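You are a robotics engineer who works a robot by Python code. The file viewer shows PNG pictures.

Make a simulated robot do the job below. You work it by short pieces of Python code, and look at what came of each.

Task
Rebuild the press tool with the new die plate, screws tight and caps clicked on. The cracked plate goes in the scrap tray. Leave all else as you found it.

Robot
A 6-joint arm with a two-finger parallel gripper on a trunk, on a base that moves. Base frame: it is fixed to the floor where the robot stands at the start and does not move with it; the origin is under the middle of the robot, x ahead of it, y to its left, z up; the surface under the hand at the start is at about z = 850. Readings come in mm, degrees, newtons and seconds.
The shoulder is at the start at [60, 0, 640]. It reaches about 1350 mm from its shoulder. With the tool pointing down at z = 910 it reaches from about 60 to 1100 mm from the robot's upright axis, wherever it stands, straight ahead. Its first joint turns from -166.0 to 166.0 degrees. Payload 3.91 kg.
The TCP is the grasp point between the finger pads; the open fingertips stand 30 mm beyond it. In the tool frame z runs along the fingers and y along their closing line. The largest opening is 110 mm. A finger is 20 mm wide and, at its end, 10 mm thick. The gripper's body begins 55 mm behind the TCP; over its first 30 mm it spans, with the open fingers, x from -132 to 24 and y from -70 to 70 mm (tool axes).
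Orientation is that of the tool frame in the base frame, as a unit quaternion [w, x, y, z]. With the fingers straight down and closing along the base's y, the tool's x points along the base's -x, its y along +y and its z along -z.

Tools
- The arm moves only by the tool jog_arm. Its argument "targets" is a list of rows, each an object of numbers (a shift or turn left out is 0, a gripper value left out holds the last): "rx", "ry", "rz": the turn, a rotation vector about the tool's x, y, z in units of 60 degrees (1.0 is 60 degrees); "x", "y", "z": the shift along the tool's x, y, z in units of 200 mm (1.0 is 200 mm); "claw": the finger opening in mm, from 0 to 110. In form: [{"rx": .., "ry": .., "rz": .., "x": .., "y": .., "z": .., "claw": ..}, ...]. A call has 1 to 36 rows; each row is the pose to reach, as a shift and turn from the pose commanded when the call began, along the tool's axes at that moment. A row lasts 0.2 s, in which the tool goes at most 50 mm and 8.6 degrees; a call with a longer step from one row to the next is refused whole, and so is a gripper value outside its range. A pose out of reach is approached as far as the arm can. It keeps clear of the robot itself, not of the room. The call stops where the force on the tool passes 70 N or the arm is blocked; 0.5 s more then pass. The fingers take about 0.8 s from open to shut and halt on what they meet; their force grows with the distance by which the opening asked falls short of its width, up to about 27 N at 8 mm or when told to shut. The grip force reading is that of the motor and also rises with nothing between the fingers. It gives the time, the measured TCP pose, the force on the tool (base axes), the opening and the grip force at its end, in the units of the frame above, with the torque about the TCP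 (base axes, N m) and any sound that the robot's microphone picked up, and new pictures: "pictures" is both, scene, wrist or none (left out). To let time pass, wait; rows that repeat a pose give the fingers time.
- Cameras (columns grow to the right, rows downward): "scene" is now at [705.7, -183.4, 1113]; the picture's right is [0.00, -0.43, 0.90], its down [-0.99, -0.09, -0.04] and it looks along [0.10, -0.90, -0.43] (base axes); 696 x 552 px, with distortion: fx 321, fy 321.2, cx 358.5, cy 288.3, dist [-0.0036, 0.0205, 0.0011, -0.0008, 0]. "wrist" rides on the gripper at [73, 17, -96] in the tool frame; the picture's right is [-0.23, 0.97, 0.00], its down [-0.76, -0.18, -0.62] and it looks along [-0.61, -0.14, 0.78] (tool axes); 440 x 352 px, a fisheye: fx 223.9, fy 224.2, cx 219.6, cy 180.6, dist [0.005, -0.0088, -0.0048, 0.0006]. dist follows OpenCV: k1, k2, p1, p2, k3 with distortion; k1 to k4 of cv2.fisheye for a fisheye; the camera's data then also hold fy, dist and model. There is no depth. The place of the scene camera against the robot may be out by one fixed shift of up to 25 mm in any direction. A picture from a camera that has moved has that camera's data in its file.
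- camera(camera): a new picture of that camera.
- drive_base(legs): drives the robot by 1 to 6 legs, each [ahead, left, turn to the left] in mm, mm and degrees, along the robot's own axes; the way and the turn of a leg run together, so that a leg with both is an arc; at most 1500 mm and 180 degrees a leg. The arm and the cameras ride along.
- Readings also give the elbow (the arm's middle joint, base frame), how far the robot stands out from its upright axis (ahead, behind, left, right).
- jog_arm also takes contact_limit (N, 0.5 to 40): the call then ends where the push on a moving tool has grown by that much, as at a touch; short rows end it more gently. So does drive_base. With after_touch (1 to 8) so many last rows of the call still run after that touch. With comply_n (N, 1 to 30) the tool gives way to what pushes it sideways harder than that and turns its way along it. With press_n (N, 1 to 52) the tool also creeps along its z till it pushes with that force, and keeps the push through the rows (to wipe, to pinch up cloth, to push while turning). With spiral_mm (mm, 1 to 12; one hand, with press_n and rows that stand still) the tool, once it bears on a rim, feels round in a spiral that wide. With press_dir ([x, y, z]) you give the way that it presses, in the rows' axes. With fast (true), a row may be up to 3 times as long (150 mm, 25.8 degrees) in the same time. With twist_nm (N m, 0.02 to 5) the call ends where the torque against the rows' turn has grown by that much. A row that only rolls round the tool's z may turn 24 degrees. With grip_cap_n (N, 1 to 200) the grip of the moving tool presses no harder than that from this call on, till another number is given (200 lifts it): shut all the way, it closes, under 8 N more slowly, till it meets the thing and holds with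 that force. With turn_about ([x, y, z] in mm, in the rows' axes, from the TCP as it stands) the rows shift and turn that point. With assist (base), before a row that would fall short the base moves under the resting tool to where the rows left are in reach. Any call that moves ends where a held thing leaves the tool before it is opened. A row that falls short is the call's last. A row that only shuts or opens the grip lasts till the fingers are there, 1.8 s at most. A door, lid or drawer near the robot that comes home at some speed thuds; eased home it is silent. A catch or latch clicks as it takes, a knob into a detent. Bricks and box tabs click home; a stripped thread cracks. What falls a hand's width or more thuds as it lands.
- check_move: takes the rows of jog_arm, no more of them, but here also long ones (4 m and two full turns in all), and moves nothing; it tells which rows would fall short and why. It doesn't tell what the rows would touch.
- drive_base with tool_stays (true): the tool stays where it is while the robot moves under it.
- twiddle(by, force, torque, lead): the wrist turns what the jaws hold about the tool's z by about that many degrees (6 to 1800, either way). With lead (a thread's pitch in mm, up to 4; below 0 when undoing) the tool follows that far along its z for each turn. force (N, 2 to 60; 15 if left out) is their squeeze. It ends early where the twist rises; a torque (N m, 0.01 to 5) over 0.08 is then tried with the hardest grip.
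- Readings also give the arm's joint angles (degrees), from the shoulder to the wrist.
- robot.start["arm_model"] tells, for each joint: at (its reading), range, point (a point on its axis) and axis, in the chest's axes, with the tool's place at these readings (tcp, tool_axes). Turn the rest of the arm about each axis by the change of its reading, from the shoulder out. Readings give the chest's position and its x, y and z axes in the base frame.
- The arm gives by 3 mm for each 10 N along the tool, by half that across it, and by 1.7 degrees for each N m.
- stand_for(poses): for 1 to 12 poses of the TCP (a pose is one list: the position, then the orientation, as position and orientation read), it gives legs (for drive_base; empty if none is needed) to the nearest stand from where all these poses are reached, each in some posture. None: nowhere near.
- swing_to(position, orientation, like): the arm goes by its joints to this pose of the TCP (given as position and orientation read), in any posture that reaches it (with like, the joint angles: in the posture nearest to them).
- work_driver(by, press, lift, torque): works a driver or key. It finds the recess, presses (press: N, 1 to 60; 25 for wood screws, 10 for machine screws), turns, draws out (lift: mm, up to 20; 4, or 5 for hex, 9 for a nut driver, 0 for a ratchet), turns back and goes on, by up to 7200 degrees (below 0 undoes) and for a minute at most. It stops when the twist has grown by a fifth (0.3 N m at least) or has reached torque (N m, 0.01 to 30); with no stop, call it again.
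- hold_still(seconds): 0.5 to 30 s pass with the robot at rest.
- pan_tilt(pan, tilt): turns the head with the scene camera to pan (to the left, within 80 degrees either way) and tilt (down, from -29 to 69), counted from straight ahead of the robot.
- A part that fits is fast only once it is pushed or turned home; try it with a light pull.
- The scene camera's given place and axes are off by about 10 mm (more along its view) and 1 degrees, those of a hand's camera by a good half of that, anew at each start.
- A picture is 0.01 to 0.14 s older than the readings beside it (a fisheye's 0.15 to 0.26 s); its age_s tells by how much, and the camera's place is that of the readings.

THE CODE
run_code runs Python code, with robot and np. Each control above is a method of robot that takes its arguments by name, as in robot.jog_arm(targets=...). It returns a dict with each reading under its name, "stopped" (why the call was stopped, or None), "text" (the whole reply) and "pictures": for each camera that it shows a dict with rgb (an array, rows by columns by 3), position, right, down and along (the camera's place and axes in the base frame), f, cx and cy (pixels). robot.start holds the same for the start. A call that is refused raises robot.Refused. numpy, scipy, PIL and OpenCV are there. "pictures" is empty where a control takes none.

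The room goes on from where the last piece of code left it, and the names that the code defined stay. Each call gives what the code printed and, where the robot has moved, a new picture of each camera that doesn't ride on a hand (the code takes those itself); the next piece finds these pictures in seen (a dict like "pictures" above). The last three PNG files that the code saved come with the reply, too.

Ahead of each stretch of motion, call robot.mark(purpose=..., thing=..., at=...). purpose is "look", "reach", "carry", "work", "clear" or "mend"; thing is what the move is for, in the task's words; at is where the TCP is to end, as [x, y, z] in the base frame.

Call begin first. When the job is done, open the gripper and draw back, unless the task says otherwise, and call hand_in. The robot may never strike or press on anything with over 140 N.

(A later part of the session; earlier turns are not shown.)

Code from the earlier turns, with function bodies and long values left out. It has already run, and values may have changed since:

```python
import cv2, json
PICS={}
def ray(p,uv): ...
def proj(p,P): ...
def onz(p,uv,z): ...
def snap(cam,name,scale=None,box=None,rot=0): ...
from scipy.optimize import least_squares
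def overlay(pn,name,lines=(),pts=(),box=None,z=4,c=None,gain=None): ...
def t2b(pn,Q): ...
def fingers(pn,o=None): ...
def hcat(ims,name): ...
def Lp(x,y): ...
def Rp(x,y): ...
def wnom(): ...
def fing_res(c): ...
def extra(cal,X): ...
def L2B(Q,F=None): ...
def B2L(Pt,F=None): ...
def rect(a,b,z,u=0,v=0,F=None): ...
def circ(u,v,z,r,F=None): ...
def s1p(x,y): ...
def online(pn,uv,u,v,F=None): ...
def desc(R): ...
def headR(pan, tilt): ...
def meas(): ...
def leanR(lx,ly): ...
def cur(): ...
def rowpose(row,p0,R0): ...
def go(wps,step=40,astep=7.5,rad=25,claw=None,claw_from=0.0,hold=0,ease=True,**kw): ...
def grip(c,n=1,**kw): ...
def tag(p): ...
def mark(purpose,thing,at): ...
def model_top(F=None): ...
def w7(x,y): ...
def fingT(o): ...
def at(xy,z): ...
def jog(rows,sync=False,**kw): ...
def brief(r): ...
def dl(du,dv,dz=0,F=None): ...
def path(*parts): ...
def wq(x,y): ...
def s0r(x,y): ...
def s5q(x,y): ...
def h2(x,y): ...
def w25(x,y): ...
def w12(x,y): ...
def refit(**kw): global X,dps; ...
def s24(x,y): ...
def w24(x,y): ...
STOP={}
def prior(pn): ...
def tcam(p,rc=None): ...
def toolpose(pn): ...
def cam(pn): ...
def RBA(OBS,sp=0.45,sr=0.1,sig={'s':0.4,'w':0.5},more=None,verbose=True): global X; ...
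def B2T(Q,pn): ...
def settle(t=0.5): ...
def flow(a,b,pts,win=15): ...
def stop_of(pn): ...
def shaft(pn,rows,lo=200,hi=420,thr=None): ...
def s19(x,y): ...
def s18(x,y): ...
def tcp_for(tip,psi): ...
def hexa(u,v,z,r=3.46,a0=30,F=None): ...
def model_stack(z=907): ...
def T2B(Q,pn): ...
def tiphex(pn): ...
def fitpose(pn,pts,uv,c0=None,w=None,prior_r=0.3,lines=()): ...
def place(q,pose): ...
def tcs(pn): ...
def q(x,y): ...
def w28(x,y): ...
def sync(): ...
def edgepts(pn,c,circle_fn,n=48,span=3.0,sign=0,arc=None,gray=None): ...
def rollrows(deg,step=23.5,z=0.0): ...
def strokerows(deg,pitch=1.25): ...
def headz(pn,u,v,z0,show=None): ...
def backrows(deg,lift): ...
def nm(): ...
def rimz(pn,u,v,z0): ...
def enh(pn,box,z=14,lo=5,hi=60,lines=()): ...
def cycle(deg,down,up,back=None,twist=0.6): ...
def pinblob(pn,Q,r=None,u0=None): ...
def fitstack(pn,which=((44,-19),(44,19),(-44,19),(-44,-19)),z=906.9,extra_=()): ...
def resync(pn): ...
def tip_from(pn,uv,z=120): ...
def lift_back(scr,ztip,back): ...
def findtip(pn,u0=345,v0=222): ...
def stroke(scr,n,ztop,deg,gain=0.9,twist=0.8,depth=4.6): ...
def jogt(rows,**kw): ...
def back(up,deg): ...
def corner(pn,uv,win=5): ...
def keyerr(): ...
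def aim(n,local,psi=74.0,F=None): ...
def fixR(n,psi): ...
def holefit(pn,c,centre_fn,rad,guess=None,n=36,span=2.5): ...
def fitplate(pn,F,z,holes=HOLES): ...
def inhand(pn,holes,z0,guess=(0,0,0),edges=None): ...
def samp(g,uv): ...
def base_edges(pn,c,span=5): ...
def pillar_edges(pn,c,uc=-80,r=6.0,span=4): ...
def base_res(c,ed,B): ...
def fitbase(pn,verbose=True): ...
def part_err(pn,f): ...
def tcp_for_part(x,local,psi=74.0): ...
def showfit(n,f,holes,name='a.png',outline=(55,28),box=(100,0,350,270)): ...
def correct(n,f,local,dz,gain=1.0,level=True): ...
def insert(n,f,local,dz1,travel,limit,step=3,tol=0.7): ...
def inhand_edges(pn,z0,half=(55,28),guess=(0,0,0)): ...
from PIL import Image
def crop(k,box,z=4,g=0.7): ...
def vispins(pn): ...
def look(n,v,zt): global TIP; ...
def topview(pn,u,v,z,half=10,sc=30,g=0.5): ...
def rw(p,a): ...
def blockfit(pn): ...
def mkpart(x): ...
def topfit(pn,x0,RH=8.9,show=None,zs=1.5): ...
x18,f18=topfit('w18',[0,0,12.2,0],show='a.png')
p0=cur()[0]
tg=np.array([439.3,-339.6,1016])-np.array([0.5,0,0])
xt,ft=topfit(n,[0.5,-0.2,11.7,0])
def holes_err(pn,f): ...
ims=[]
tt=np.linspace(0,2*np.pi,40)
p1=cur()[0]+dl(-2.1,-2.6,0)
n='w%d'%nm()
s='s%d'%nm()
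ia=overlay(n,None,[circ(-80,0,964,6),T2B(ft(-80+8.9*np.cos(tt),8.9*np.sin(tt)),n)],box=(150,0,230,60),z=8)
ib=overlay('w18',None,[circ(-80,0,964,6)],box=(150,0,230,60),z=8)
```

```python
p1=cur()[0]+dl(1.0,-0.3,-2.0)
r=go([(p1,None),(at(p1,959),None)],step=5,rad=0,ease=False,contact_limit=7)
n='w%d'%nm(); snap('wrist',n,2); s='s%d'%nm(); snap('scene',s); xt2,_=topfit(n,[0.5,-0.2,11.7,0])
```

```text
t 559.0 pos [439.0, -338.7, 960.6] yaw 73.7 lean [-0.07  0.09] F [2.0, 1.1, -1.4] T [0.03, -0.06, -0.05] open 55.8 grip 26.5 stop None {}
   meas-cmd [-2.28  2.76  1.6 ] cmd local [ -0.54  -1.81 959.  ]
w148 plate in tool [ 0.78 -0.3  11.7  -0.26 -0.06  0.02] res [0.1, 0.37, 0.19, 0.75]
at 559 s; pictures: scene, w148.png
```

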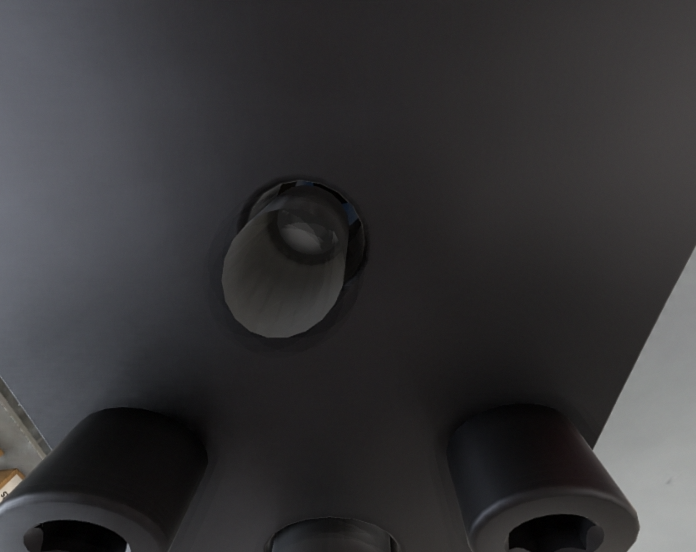

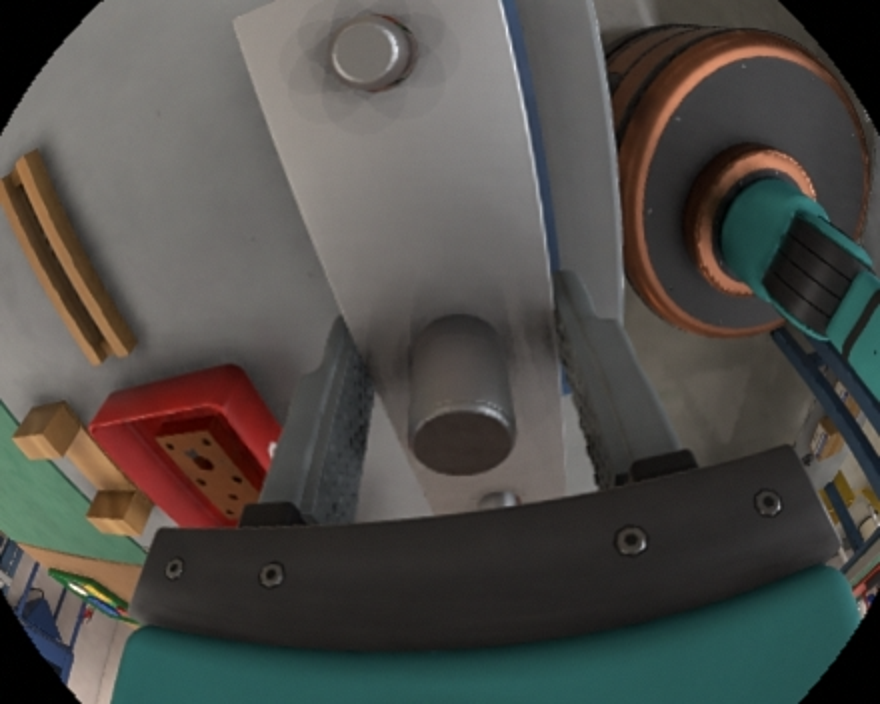

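```python
mark('clear','top plate',at(cur()[0],1020))
grip(76,2)
n='w%d'%nm(); snap('wrist',n); xt2,f2_=topfit(n,[0.5,-0.2,11.7,0]); print(B2L(T2B(f2_(np.array([-80.,80]),np.zeros(2)),n)))
x17,f17=topfit('w17',[0.5,-0.2,11.2,0]); print(B2L(T2B(f17(np.array([-80.,80]),np.zeros(2)),'w17')))
ks=['w7','w8','w9','w10','w11','w12','w13','w14','w15']
for k in ks+['s7','s10','s12','s14']: print(k,toolpose(k)[0].round(1),B2L(toolpose(k)[0]).round(1),desc(toolpose(k)[1]),PICS[k].get('open'),PICS[k].get('head'))
Image.fromarray(np.vstack([np.hstack([PICS[k]['rgb'] for k in ks[i:i+3]]) for i in (0,3,6)])).save('a.png')
Image.fromarray(cv2.resize(np.vstack([np.hstack([PICS[k]['rgb'] for k in kk]) for kk in (('s7','s10'),('s12','s14'))]),None,fx=0.8,fy=0.8,interpolation=cv2.INTER_AREA)).save('b.png')
```

```text
t 560.1 pos [439.4, -339.0, 960.6] yaw 73.6 lean [-0.05  0.25] F [0.4, -0.2, -0.4] T [0.02, 0.0, 0.03] open 76.0 grip 0.1 stop None {'mean force': [-0.04, -0.06, -1.38]}
   meas-cmd [-1.88  2.46  1.6 ] cmd local [ -0.54  -1.81 959.  ]
w150 plate in tool [ 0.   -0.36 11.02 -0.17 -2.13  0.01] res [0.11, 0.64, 0.41, 0.37]
[[-78.66   0.68 949.26]
 [ 81.34  -0.01 949.89]]
w17 plate in tool [ 0.67 -0.26 10.95 -0.12 -0.13  0.03] res [0.12, 0.31, 0.07, 0.2]
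[[-80.49   0.7  950.2 ]
 [ 79.51   0.77 950.3 ]]
w7 [ 461.7 -264.1 1008.4] [  79.4   -0.1 1008.4] yaw 73.90 lean [-0.18 -0.14] 50.6 [-0.1, 28.0]
w8 [ 461.1 -264.3  981.5] [ 79.1   0.4 981.5] yaw 73.90 lean [-0.11 -0.23] 50.6 [-0.1, 28.0]
w9 [ 460.6 -264.3  981.3] [ 78.9   0.9 981.3] yaw 73.90 lean [ 0.05 -0.25] 25.2 [-0.1, 28.0]
w10 [ 462.1 -262.7 1012.5] [  80.9   -0.1 1012.5] yaw 73.90 lean [ 0.21 -0.27] 25.2 [-0.1, 28.0]
w11 [ 480.  -145.2  879.7] [198.8  15.1 879.7] yaw 73.90 lean [ 0.23 -0.11] 25.2 [-0.1, 28.0]
w12 [ 418.2 -420.4 1006.5] [ -82.8   -1.4 1006.5] yaw 73.90 lean [0.09 0.07] 47.8 [-0.1, 28.0]
w13 [ 416.7 -416.9  982. ] [-79.8   1.  982. ] yaw 73.90 lean [0. 0.] 25.1 [-0.1, 28.0]
w14 [ 417.6 -415.6 1012.7] [ -78.3    0.5 1012.7] yaw 73.90 lean [0. 0.] 25.1 [-0.1, 28.0]
w15 [493.8 -98.4 879.9] [247.6  14.7 879.9] yaw 73.90 lean [0. 0.] 45.7 [-0.1, 28.0]
s7 [ 461.8 -263.6 1008.3] [  79.9   -0.1 1008.3] yaw 73.93 lean [-0.11 -0.17] 50.6 [-0.1, 28.0]
s10 [ 462.2 -263.2 1012.4] [  80.4   -0.3 1012.4] yaw 73.95 lean [ 0.15 -0.31] 25.2 [-0.1, 28.0]
s12 [ 417.7 -420.5 1006.5] [ -83.    -0.9 1006.5] yaw 73.89 lean [0.09 0.01] 47.8 [-0.1, 28.0]
s14 [ 418.1 -415.5 1012.6] [ -78.1    0.1 1012.6] yaw 73.91 lean [0.02 0.04] 25.1 [-0.1, 28.0]
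at 560 s; pictures: scene, a.png, b.png
```

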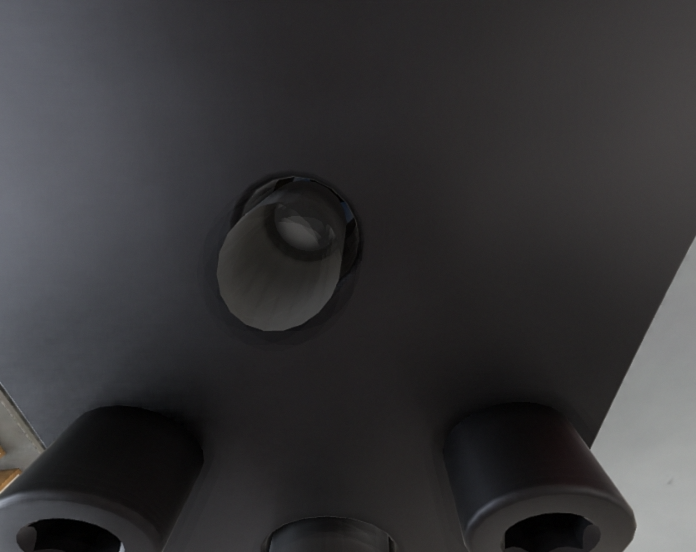

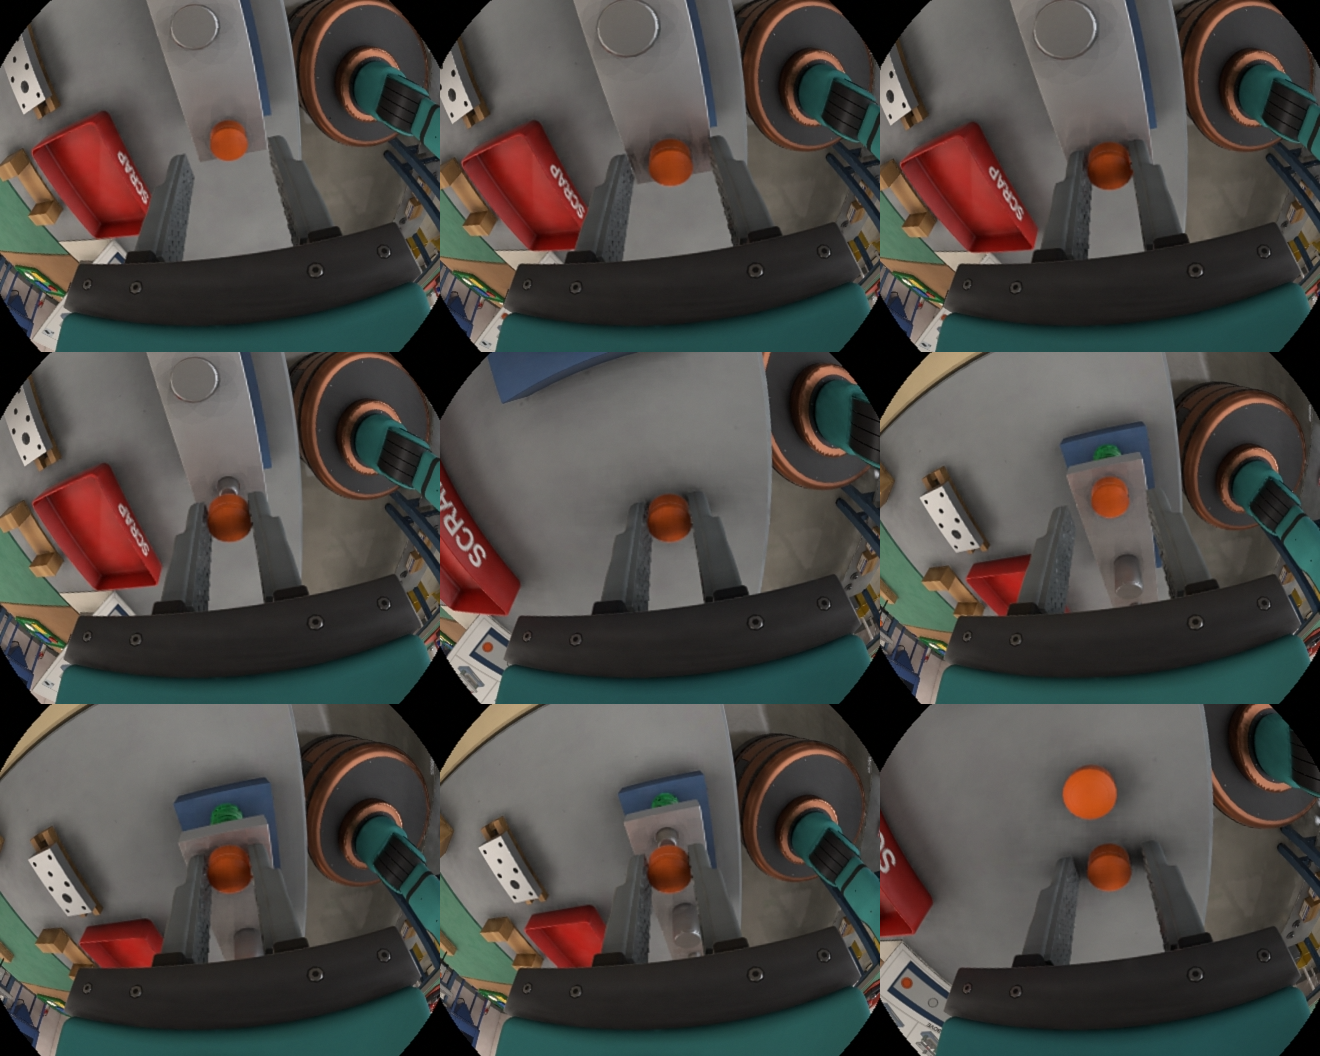

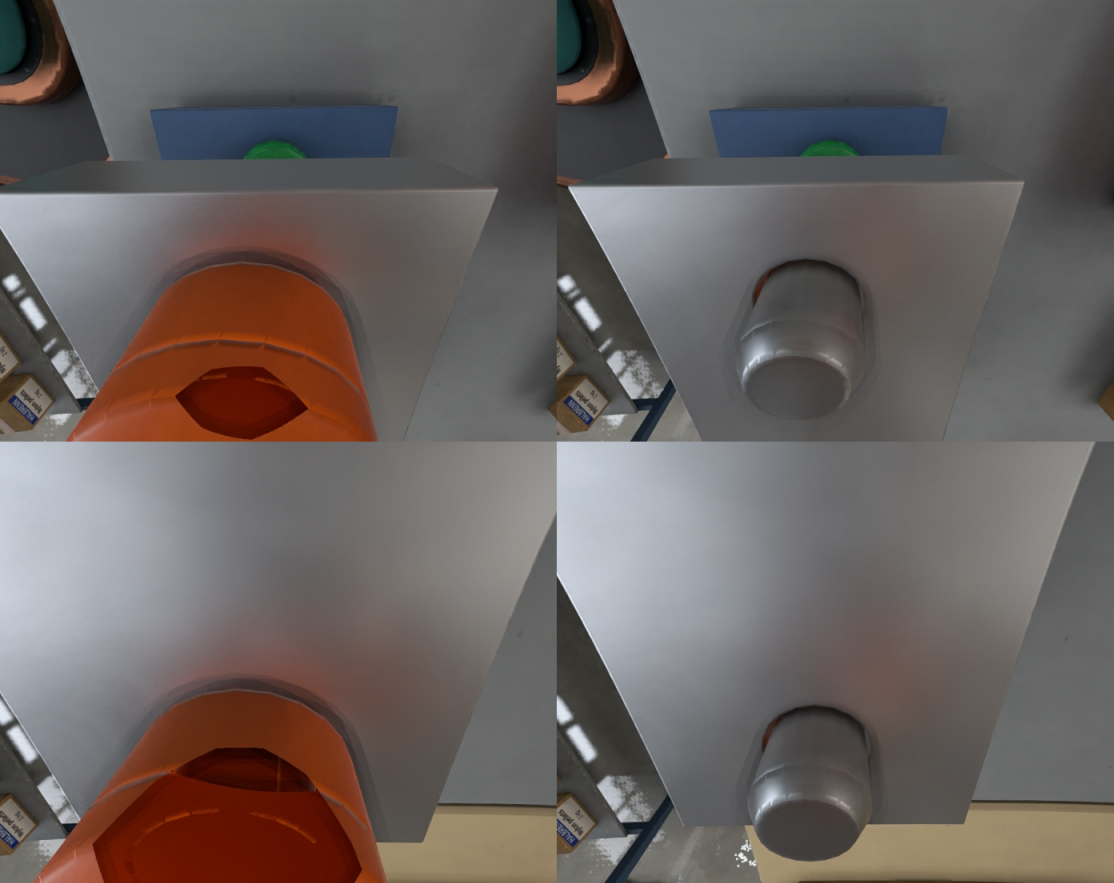

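```python
n='w%d'%nm(); snap('wrist',n); xa,_=topfit(n,[0.5,-0.2,11.7,0],show='a.png')
xb,_=topfit('w16',[1,1,51,0],show='b.png')
Image.fromarray(np.hstack([crop(k,(170,130,300,265),5,0.8) for k in ('w148',n)])).save('c.png')
```

```text
w151 plate in tool [-0.   -0.38 11.03 -0.14 -2.    0.02] res [0.12, 0.55, 0.75, 0.26]
w16 plate in tool [-0.15  0.56 51.49 -0.11  0.    0.14] res [0.11, 0.25, 0.5, 0.49]
at 560 s; pictures: a.png, b.png, c.png
```

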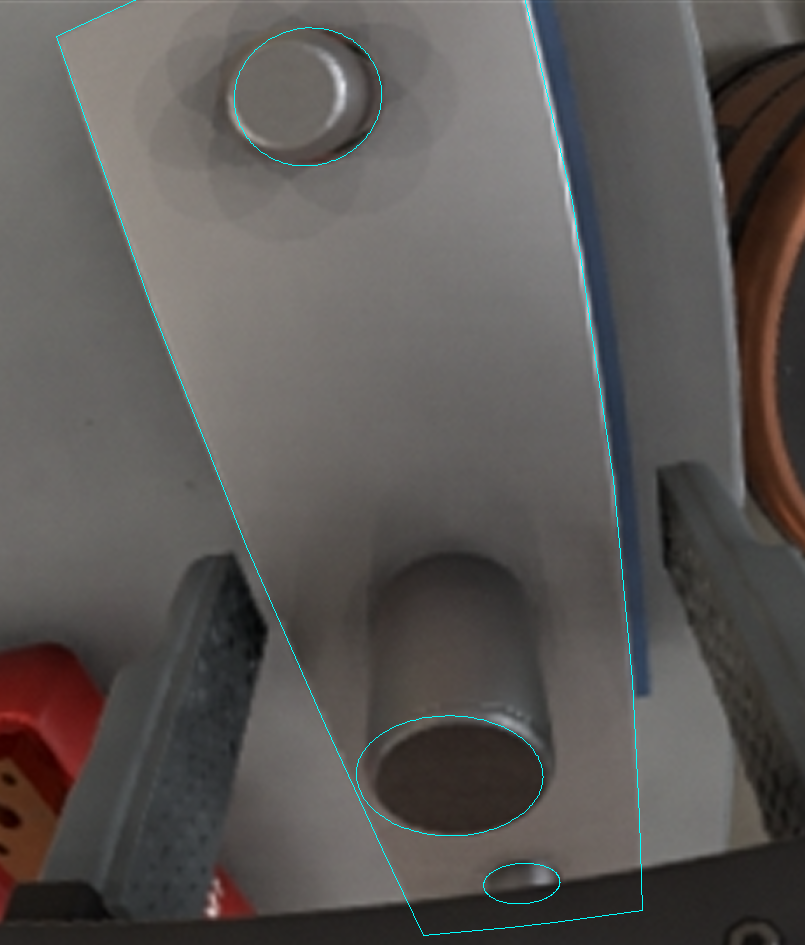

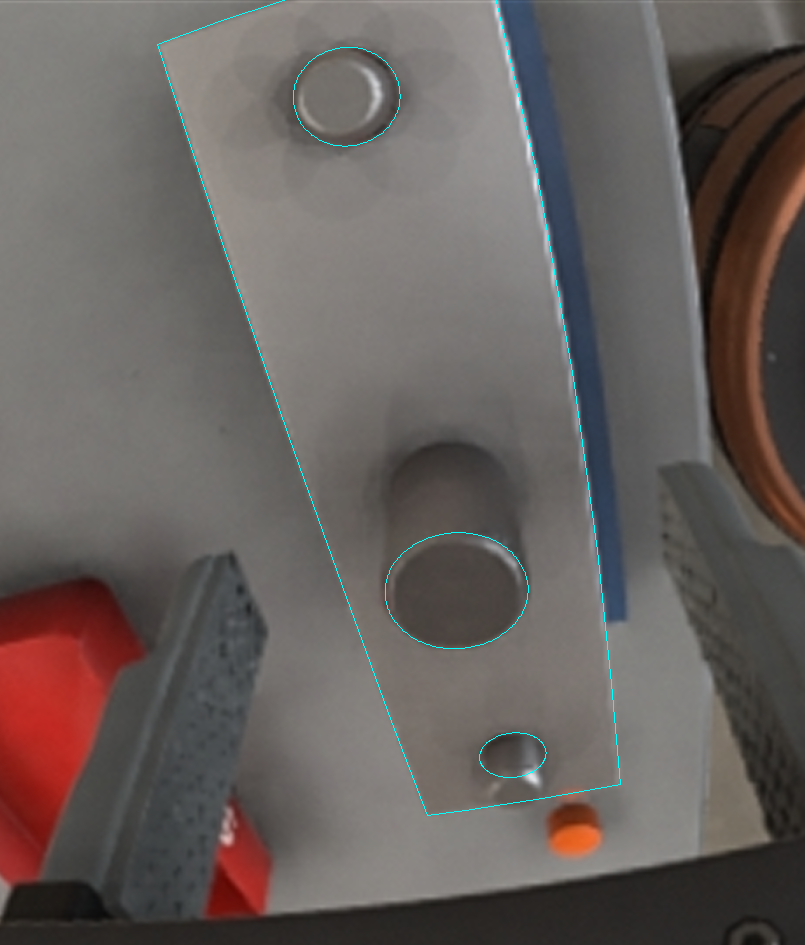

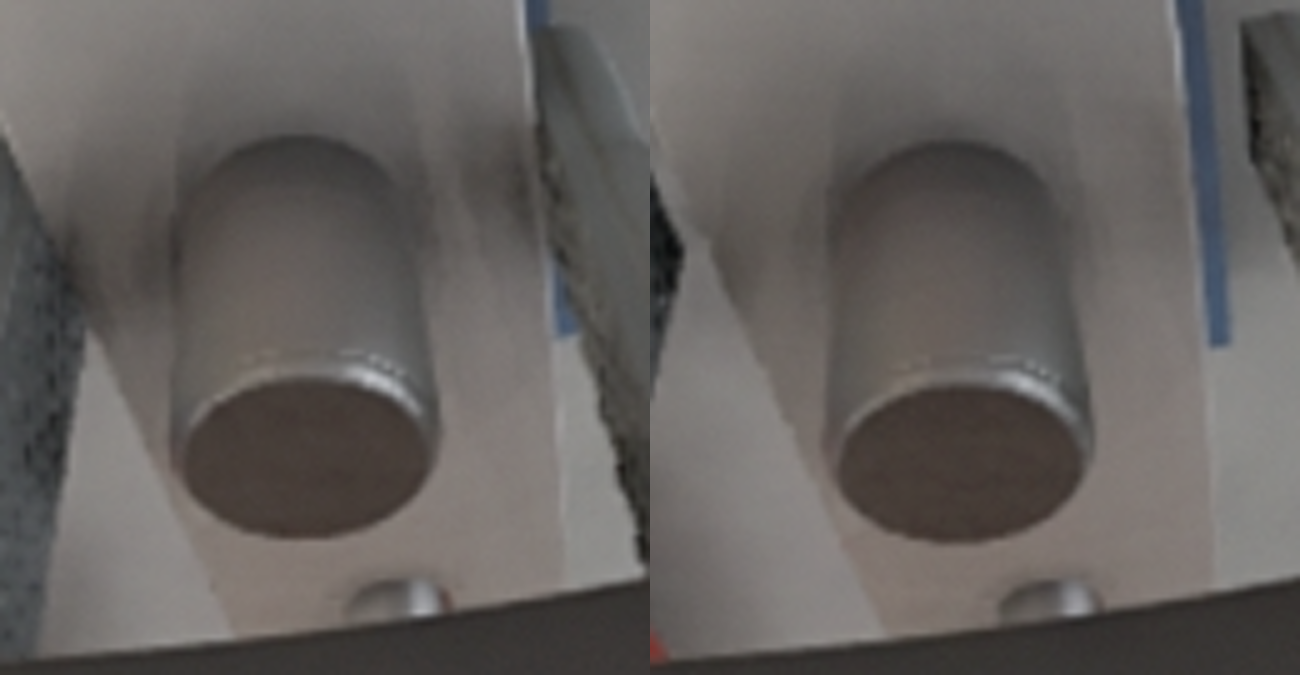

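```python
p0=cur()[0]; off=meas()[0]-p0
tg=np.array([480.0,-145.2,881.3])-off*[1,1,0]
mark('reach','first cap',tg)
go([(at(p0,1003),None),(at(p0+(tg-p0)*0.72,1000),74.4),(at(tg,950),None),(at(tg,912),None)],step=36,rad=30,claw=46,claw_from=0.45,hold=3)
n='w%d'%nm(); snap('wrist',n,2); s='s%d'%nm(); snap('scene',s)
from scipy.spatial import ConvexHull
def capfit(pn,x0,H=18.0,Rc=13.0,show=None,fixz=0.7,use=None):
    """cap's bottom centre in the tool frame from its orange outline"""
    c=tcam(pn); a=PICS[pn]['rgb'].astype(np.float32); o=cv2.GaussianBlur((a[...,0]-a[...,2])/(a[...,0]+a[...,2]+10),(0,0),0.5)
    t=np.linspace(0,2*np.pi,72,endpoint=False)
    def pts(x): return np.r_[np.c_[x[0]+Rc*np.cos(t),x[1]+Rc*np.sin(t),np.full(72,x[2])],np.c_[x[0]+(Rc-0.3)*np.cos(t),x[1]+(Rc-0.3)*np.sin(t),np.full(72,x[2]-H+0.3)]]
    x=np.array(x0,float)
    for span in (7,3,2):
        uv=proj(c,pts(x)); hv=ConvexHull(uv).vertices; U=uv[hv]; nr=U-U.mean(0); nr/=np.linalg.norm(nr,axis=1)[:,None]
        s_=np.arange(-span-.8,span+.81,0.1); V=samp(o,U[:,None]+s_[None,:,None]*nr[:,None]); D=V[:,:-16]-V[:,16:]; k=D.argmax(1); E=U+s_[k+8][:,None]*nr; w=(D.max(1)>0.15)*1.0
        if use is not None: w*=np.abs(nr[:,1])>use
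        so=least_squares(lambda x:np.r_[w*((proj(c,pts(x))[hv]-E)*nr).sum(1)/0.4,(x[2]-x0[2])/fixz*4],x,loss='soft_l1'); x=so.x
    print(pn,'cap in tool',x.round(2),'med res %.2f'%np.median(np.abs(so.fun[:-1])*.4),int(w.sum()))
    if show:
        u=proj(c,x)[0]; P=pts(x); overlay(pn,show,[np.r_[P[:72],P[:1]],np.r_[P[72:],P[72:73]]],c=c,box=(u[0]-45,u[1]-40,u[0]+45,u[1]+50),z=7)
    return x
for k,z in (('w7',57),('w8',30),('w9',30),('w10',29.5),('w11',29.3),('w13',30.5),('w14',29.5),('w15',29.4)):
    x=capfit(k,[0,0,z],show='b.png' if k=='w15' else None); print('    local',B2L(T2B(x,k)))
xc=capfit(n,[0,0,meas()[0][2]-850.4],show='a.png')
```

```text
t 563.3 pos [479.7, -144.9, 911.0] yaw 73.9 lean [ 0.14 -0.18] F [-0.3, -0.3, -0.4] T [0.02, -0.02, 0.0] open 45.9 grip 0.1 stop None {'mean force': [0.1, -0.26, -0.16]}
   meas-cmd [-2.18  2.76 -1.  ] cmd local [196.94  12.58 912.  ]
w7 cap in tool [-2.93 -0.36 67.84] med res 0.45 74
    local [ 82.15  -0.32 940.55]
w8 cap in tool [-4.85 -0.23 41.24] med res 0.51 74
    local [ 83.75   0.2  940.24]
w9 cap in tool [-5.43 -1.13 38.44] med res 0.41 73
    local [ 84.22  -0.33 942.84]
w10 cap in tool [-6.26 -1.36 39.47] med res 0.35 74
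    local [ 87.01  -1.67 973.02]
w11 cap in tool [-5.44 -1.18 38.39] med res 0.48 74
    local [204.19  13.71 841.32]
w13 cap in tool [-5.   -1.27 38.68] med res 0.47 74
    local [-74.84  -0.26 943.32]
w14 cap in tool [-5.82 -1.32 39.72] med res 0.30 74
    local [-72.53  -0.81 972.98]
w15 cap in tool [-5.13 -1.12 40.85] med res 0.39 74
    local [252.7   13.57 839.05]
w152 cap in tool [-3.53 -2.51 70.61] med res 0.38 74
at 563 s; pictures: scene, w152.png, b.png, a.png
```

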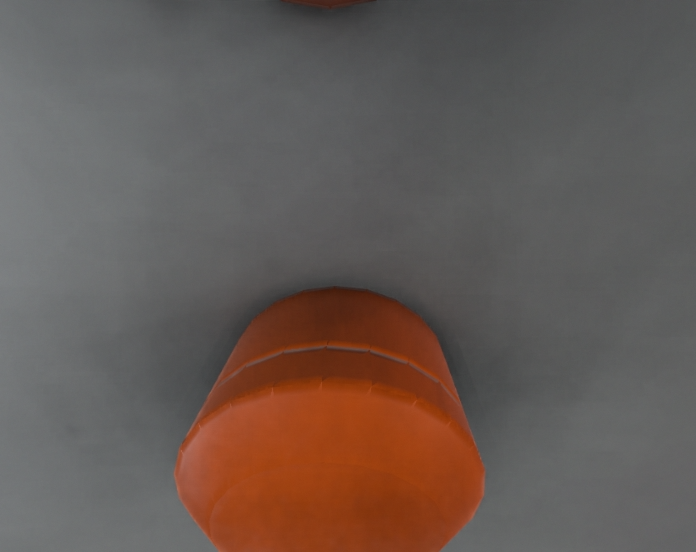

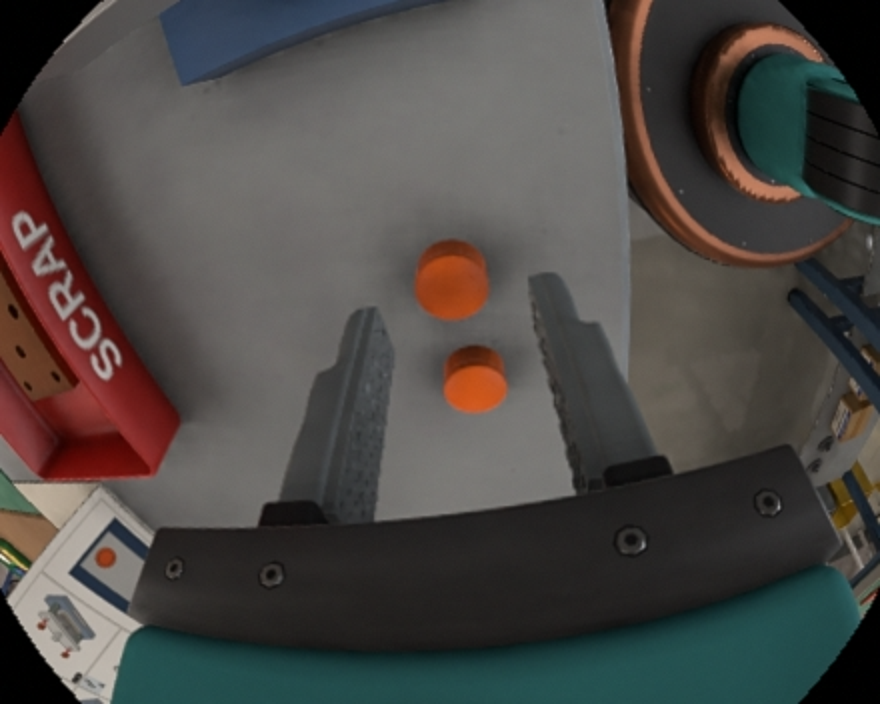

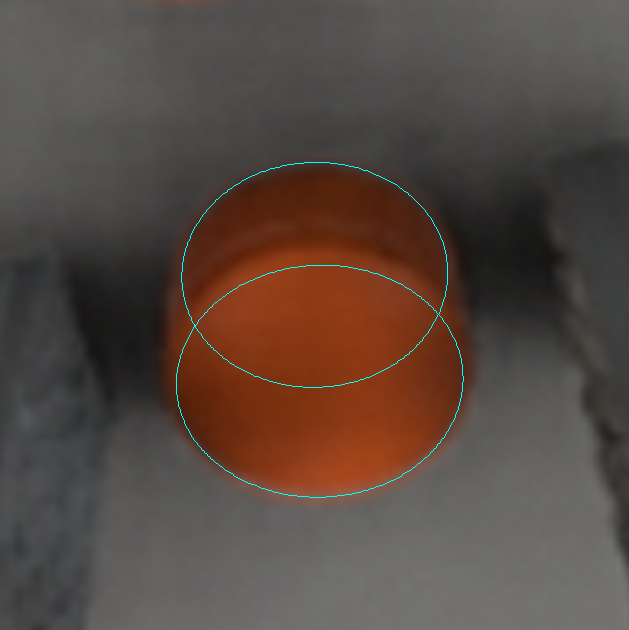

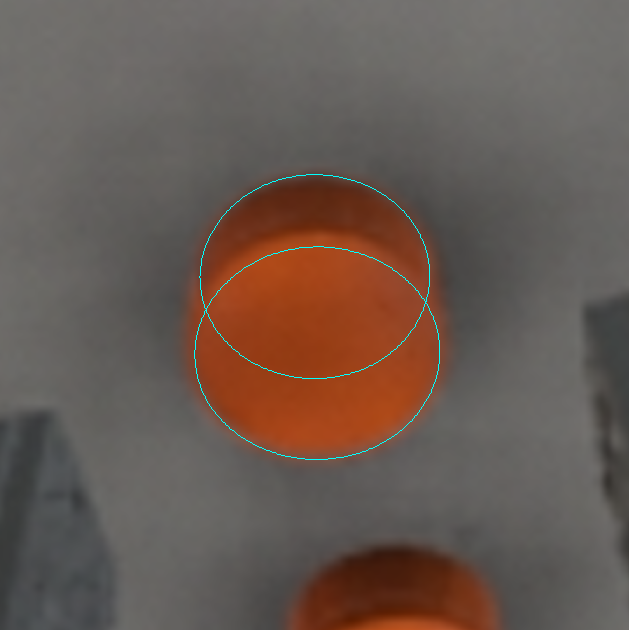

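```python
for H in (12,13,14,15):
    print('H',H)
    for k,z in (('w15',29.4),(n,60.6),('w8',30)):
        x=capfit(k,[0,0,z],H=H,Rc=13.0,fixz=3)
tt=np.linspace(0,2*np.pi,50)
xc=capfit(n,[0,0,60.6],H=13.5,fixz=0.1,show='a.png')
x9=capfit('w9',[0,0,29.6],H=13.5,fixz=0.1,use=0.5); x13=capfit('w13',[0,0,30.3],H=13.5,fixz=0.1,use=0.5);x11=capfit('w11',[0,0,29.3],H=13.5,fixz=0.1,use=0.5); x8=capfit('w8',[0,0,29.8],H=13.5,fixz=0.1); x7=capfit('w7',[0,0,56.7],H=13.5,fixz=0.1)
print(B2L(T2B(x9,'w9')),B2L(T2B(x13,'w13')),B2L(T2B(x8,'w8')),B2L(T2B(x7,'w7')))
overlay(s,'b.png',[T2B(np.c_[xc[0]+13*np.cos(tt),xc[1]+13*np.sin(tt),np.full(50,z)],s) for z in (60.6,47.1)],z=1.3)
```

```text
H 12
w15 cap in tool [ 0.9  -0.11 28.37] med res 0.23 74
w152 cap in tool [ 0.83 -1.62 58.67] med res 0.16 74
w8 cap in tool [ 0.95  0.65 29.01] med res 0.22 74
H 13
w15 cap in tool [-0.14 -0.26 30.46] med res 0.19 74
w152 cap in tool [ 0.03 -1.78 60.72] med res 0.20 74
w8 cap in tool [ 0.12  0.51 30.85] med res 0.20 74
H 14
w15 cap in tool [-1.15 -0.45 32.46] med res 0.20 74
w152 cap in tool [-0.69 -1.9  62.72] med res 0.21 74
w8 cap in tool [-0.95  0.37 32.99] med res 0.23 74
H 15
w15 cap in tool [-2.3  -0.66 34.69] med res 0.19 74
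w152 cap in tool [-1.55 -2.03 64.96] med res 0.21 74
w8 cap in tool [-1.91  0.19 34.94] med res 0.20 74
w152 cap in tool [ 0.25 -1.74 60.6 ] med res 0.20 74
w9 cap in tool [-1.15 -0.46 29.6 ] med res 0.10 57
w13 cap in tool [-1.12 -0.47 30.3 ] med res 0.21 57
w11 cap in tool [-1.   -0.44 29.3 ] med res 0.20 57
w8 cap in tool [ 0.94  0.64 29.82] med res 0.48 74
w7 cap in tool [ 1.49  0.44 56.71] med res 0.39 74
[ 79.98   0.36 951.7 ] [-78.73   0.55 951.7 ] [ 78.02   1.08 951.69] [ 77.77   0.46 951.7 ]
at 563 s; pictures: a.png, b.png
```

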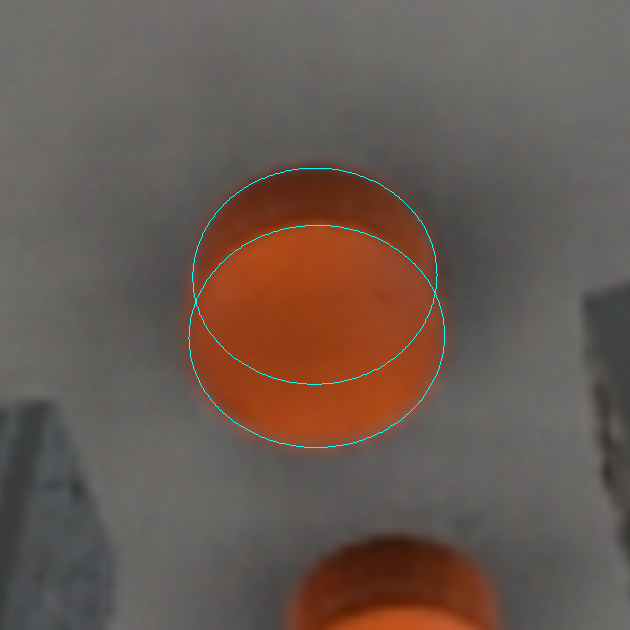

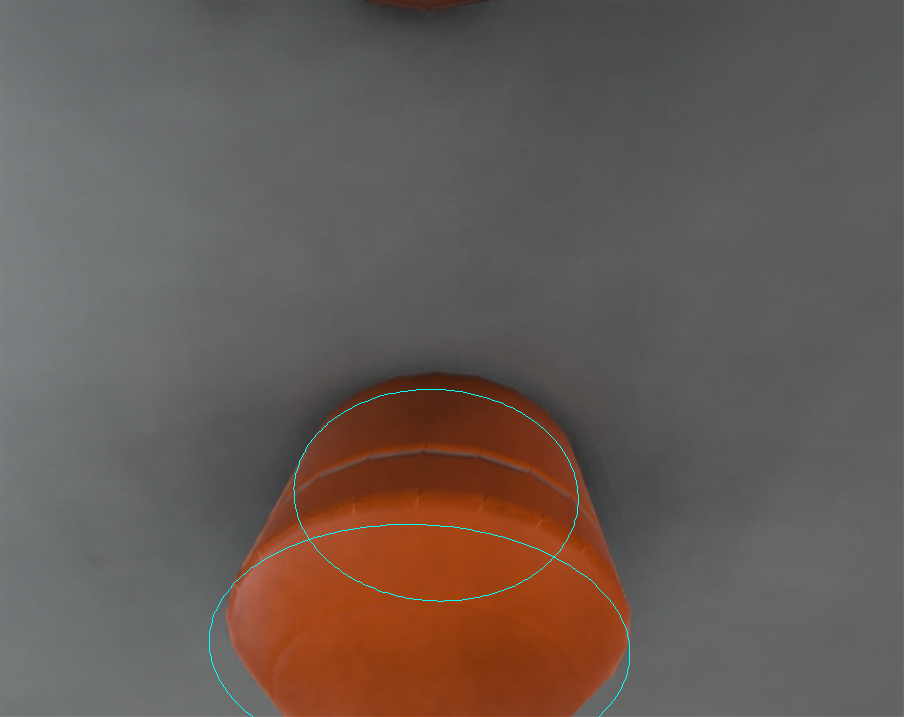

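```python
d=np.array([-0.3,-1.2,30.6])
rows=[dict(x=d[0]*g/200,y=d[1]*g/200,z=d[2]*h/200,claw=c) for g,h,c in ((0.7,0.22,46),(1,0.58,46),(1,0.87,42),(1,1,38))]
rows+=[dict(rows[-1],claw=0) for _ in range(3)]
r=jog(rows)
n='w%d'%nm(); snap('wrist',n); xc=capfit(n,[0,0,meas()[0][2]-850.4],H=13.2,fixz=0.1,use=0.5,show='a.png')
for k in ('w9','w11','w13'): capfit(k,[0,0,30],H=13.2,fixz=0.1,use=0.5)
```

```text
t 565.3 pos [483.5, -146.9, 880.0] yaw 73.9 lean [-0.05 -0.32] F [0.4, 0.0, -0.7] T [-0.02, -0.03, 0.04] open 25.4 grip 26.9 stop None {'mean force': [-0.2, -0.35, -0.21]}
   meas-cmd [ 0.38  0.79 -1.4 ] cmd local [197.25  11.38 881.4 ]
w154 cap in tool [-0.84 -0.17 29.61] med res 0.28 57
w9 cap in tool [-1.58 -0.5  29.99] med res 0.20 57
w11 cap in tool [-1.61 -0.56 29.99] med res 0.20 57
w13 cap in tool [-1.   -0.48 30.  ] med res 0.13 57
at 565 s; pictures: scene, a.png
```

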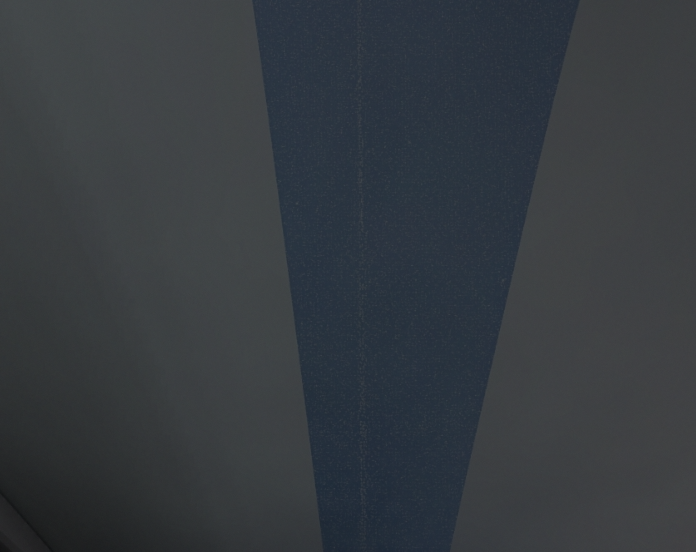

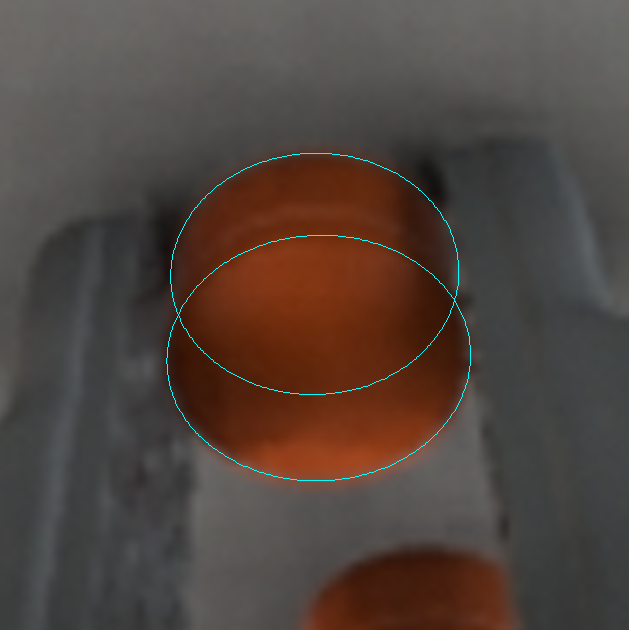

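```python
p0=cur()[0]
tg=L2B([79.2,0.4,1012])-np.array([-1.0,1.5,0])
mark('carry','first cap',at(tg,981))
go([(at(p0,960),None),(at(p0+(tg-p0)*0.45,1018),None),(tg,None)],step=36,rad=35,hold=3)
n='w%d'%nm(); snap('wrist',n); s='s%d'%nm(); snap('scene',s)
def pillarfit(pn,u,show=None,Rt=6.0):
    """pillar's flat top in the tool frame, from the head camera"""
    c=tcs(pn); g=cv2.GaussianBlur(cv2.cvtColor(PICS[pn]['rgb'],cv2.COLOR_RGB2GRAY).astype(np.float32),(0,0),1.0)
    x0=B2T(L2B([u,0,964]),pn).ravel(); return x0
STOP.pop(stop_of(s),None)
L=[rect(100,28,949.3),circ(80,0,964,5.7),circ(80,0,949.3,8.6),rect(105,45,873.2)]
ia=overlay(s,None,L,z=1.1); ib=overlay('s10',None,L,z=1.1)
Image.fromarray(np.hstack([np.array(ia),np.array(ib)])).save('a.png'); print(B2L(toolpose(s)[0]),B2L(toolpose('s10')[0]))
```

```text
t 567.6 pos [460.9, -262.5, 1011.6] yaw 73.9 lean [-0.05 -0.32] F [-0.4, 0.3, 0.6] T [-0.01, -0.01, -0.05] open 25.4 grip 27.0 stop None {'mean force': [0.09, -0.49, 0.23]}
   meas-cmd [-1.24  3.19 -0.4 ] cmd local [  78.03   -0.97 1012.  ]
[  80.76    1.09 1011.6 ] [  80.43   -0.32 1012.39]
at 568 s; pictures: scene, a.png
```

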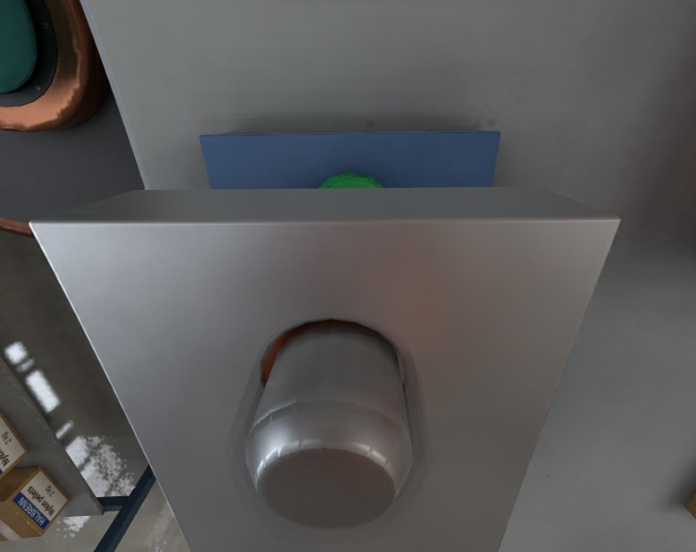

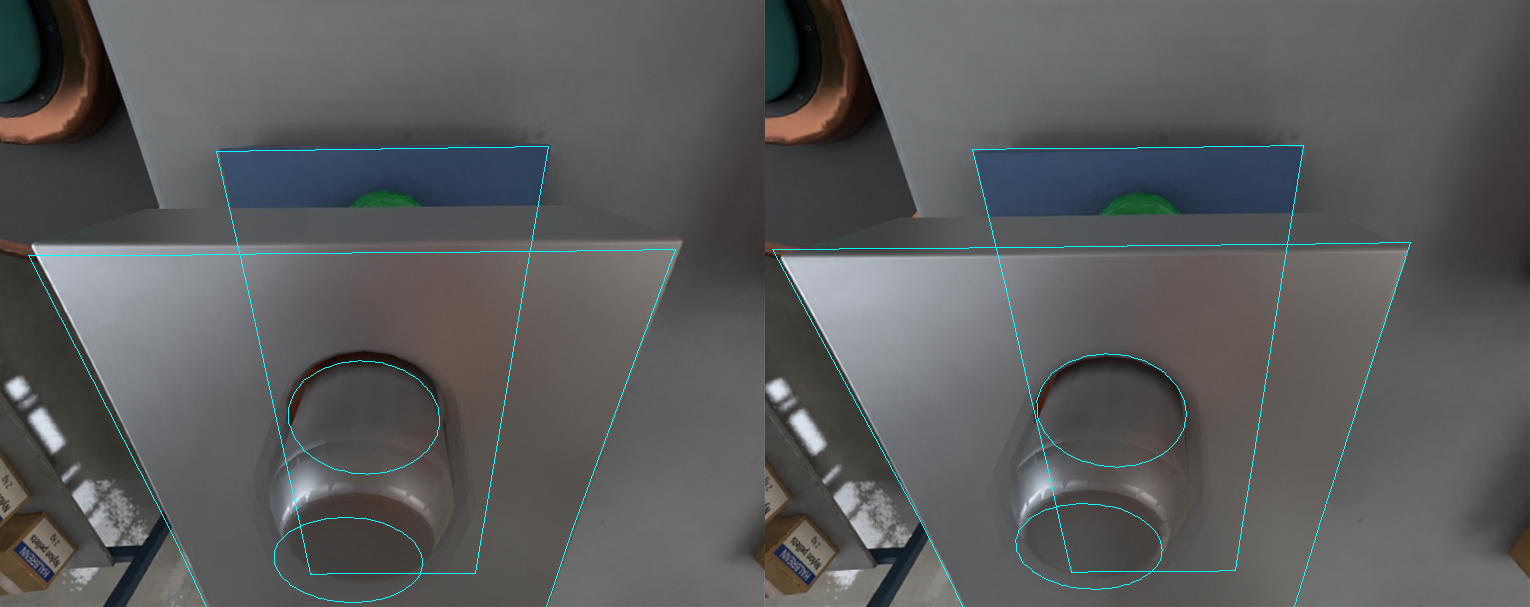

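```python
def ellfit(pn,x0,r0,span=(8,4,2),sign=1,arc=(0,360),blur=0.8,show=None,zs=0.3,rs=1.0,zoom=None):
    """circle (x,y,z in the tool frame, radius) from its edge; sign +1: brighter outside"""
    c=tcs(pn); g=cv2.GaussianBlur(cv2.cvtColor(PICS[pn]['rgb'],cv2.COLOR_RGB2GRAY).astype(np.float32),(0,0),blur)
    t=np.radians(np.linspace(arc[0],arc[1],60,endpoint=False)); P=lambda x,t=t:np.c_[x[0]+x[3]*np.cos(t),x[1]+x[3]*np.sin(t),np.full(len(t),x[2])]
    x=np.r_[x0,r0]
    for sp in span:
        U=proj(c,P(x)); tn=proj(c,P(x,t+0.01))-U; nr=np.c_[tn[:,1],-tn[:,0]]; nr/=np.linalg.norm(nr,axis=1)[:,None]
        if ((U-proj(c,x[:3])[0])*nr).sum()<0: nr=-nr
        s_=np.arange(-sp-1,sp+1.01,0.1); V=samp(g,U[:,None]+s_[None,:,None]*nr[:,None]); D=(V[:,20:]-V[:,:-20]); D=np.abs(D) if sign==0 else D*sign
        k=D.argmax(1); E=U+s_[k+10][:,None]*nr; w=np.clip(D.max(1)/8,0,1)*(U[:,1]<PICS[pn]['rgb'].shape[0]-sp-2)
        so=least_squares(lambda x:np.r_[w*((proj(c,P(x))-E)*nr).sum(1)/0.7,(x[2]-x0[2])/zs*3,(x[3]-r0)/rs*3],x,loss='cauchy'); x=so.x
    print(pn,'circle in tool',x.round(2),'res %.2f'%np.median(np.abs(so.fun[:-2])*.7))
    if show:
        u=proj(c,x[:3])[0]; h=zoom or 110; return x,np.array(overlay(pn,None,[P(x,np.linspace(0,2*np.pi,50))],c=c,box=(u[0]-h,u[1]-h,u[0]+h,u[1]+h),z=250/h))
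    return x
def pill(pn,uv,zt=964.0):
    c=tcs(pn); z=toolpose(pn)[0][2]-zt; d=ray(c,[uv])[0]; return c['position']+d*(z-c['position'][2])/d[2]
xa,ia=ellfit(s,pill(s,(327,490)),5.3,sign=0,show=1); xb,ib=ellfit('s10',pill('s10',(297,485)),5.3,sign=0,show=1); xc_,ic=ellfit('s14',pill('s14',(314,480)),5.3,sign=0,show=1)
for k,x in((s,xa),('s10',xb),('s14',xc_)): print(k,B2L(T2B(x[:3],k)))
def wview(k,x):
    u=proj(tcam(k),x[:3])[0]; return np.array(overlay(k,None,[np.c_[x[0]+x[3]*np.cos(tt),x[1]+x[3]*np.sin(tt),np.full(len(tt),x[2])]],c=tcam(k),box=(u[0]-25,u[1]-25,u[0]+25,u[1]+25),z=10))
Image.fromarray(np.vstack([np.hstack([ia,ib,ic]),np.hstack([wview(n,xa),wview('w10',xb),wview('w14',xc_)])])).save('a.png')
```

```text
s156 circle in tool [-2.33 -1.97 47.6   5.46] res 0.47
s10 circle in tool [-1.49 -0.02 48.39  5.52] res 0.34
s14 circle in tool [-0.98 -1.02 48.62  5.41] res 0.24
s156 [ 82.89  -0.95 964.  ]
s10 [ 81.71  -0.54 964.  ]
s14 [-77.07  -0.97 964.  ]
at 568 s; pictures: a.png
```

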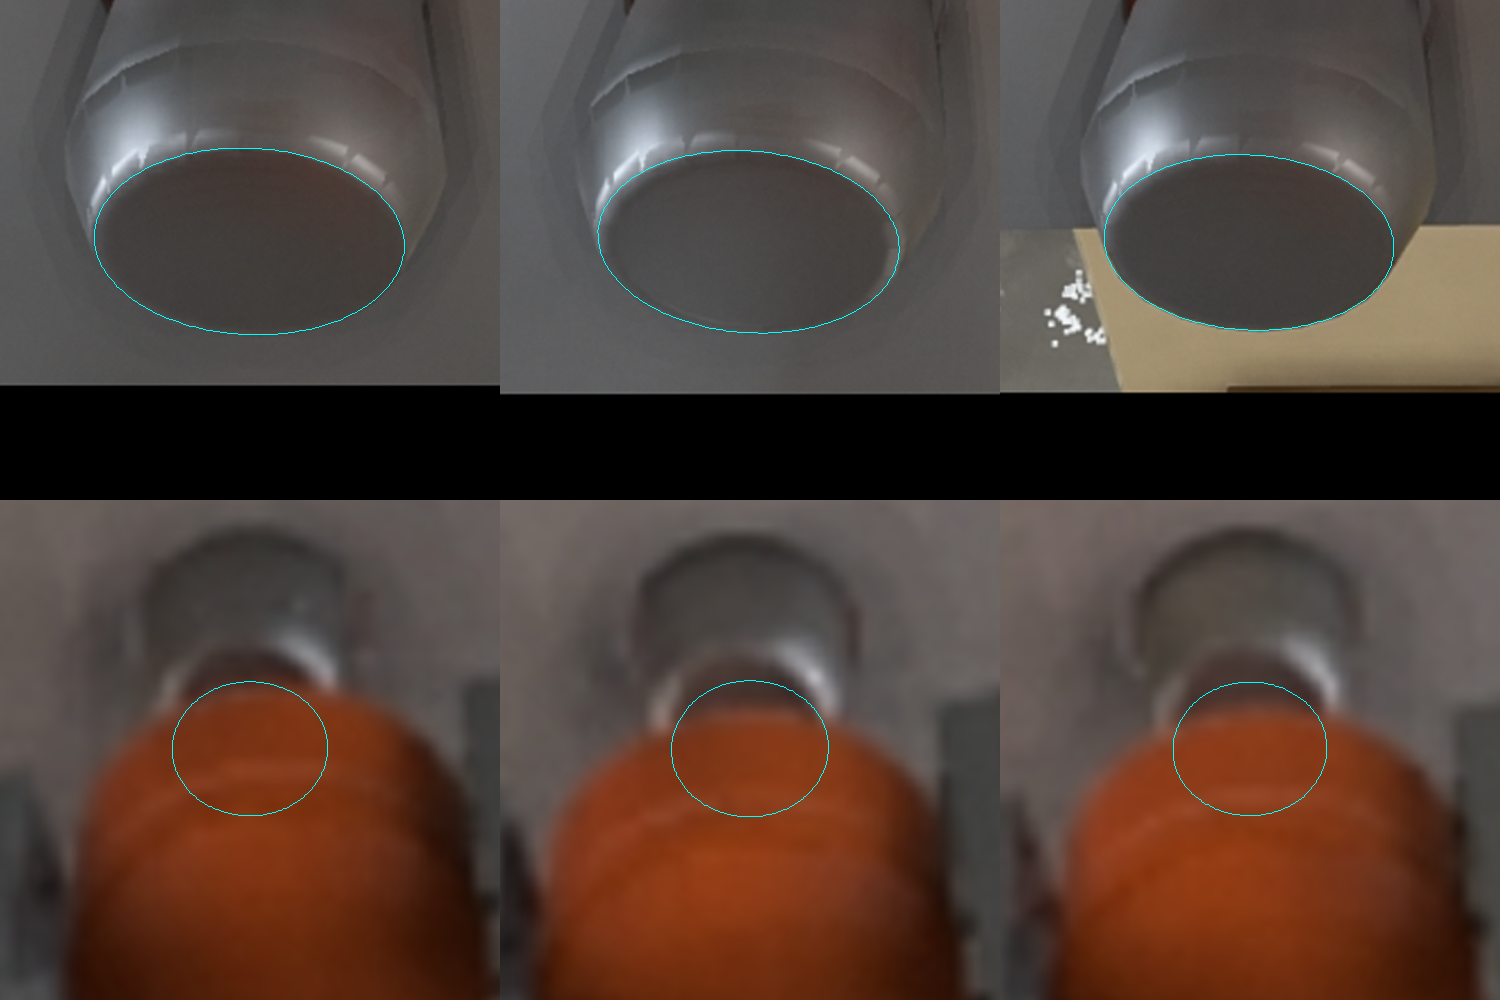

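```python
PN=T2B(np.array([-0.5,-2.0,48.7]),s).ravel(); sN=s
cb=corner(s,[(201,136),(500,131)],4); CB=onz(cam(s),cb,873.2); print(B2L(CB),B2L(PN))
capT=np.array([-0.9,-0.3,29.6])
e=T2B(capT,s).ravel()-PN; print(e)
p1=cur()[0]-e*[0.85,0.85,0]
go([(at(p1,1004),None),(at(p1,996.5),None)],step=8,rad=0,ease=False,hold=3)
n='w%d'%nm(); snap('wrist',n); s='s%d'%nm(); snap('scene',s); STOP.pop(stop_of(s),None)
print('by reading',T2B(capT,s).ravel()-PN)
uv=corner(s,corner(s,proj(cam(s),CB),8),4); fitpose(s,CB,uv,prior_r=0.1); e=T2B(capT,s).ravel()-PN; print('by picture',e)
pl=B2L(PN)
overlay(s,'a.png',[circ(pl[0],pl[1],z,8) for z in (949,954,959)],pts=list(CB),z=1.2)
u=proj(cam(n),PN)[0]; overlay(n,'b.png',[circ(pl[0],pl[1],949,8),circ(pl[0],pl[1],963,5.5)],box=(u[0]-40,u[1]-40,u[0]+40,u[1]+40),z=8)
```

```text
[[105.53  44.19 873.2 ]
 [105.44 -45.52 873.2 ]] [ 81.05  -0.98 962.9 ]
[-1.53  0.94 19.1 ]
t 568.7 pos [461.0, -264.2, 994.3] yaw 73.9 lean [-0.05 -0.32] F [0.5, -0.5, -0.7] T [-0.02, 0.02, 0.0] open 25.4 grip 27.3 stop None {'mean force': [0.11, 0.34, -0.29]}
   meas-cmd [-2.44  2.29 -2.2 ] cmd local [ 77.62  -2.44 996.5 ]
by reading [-1.43 -0.75  1.8 ]
fit [ 1.14  0.62  0.72  0.   -0.   -0.02] res [-0. -0.  0.  0.]
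by picture [-0.29 -0.13  2.51]
at 569 s; pictures: scene, a.png, b.png
```

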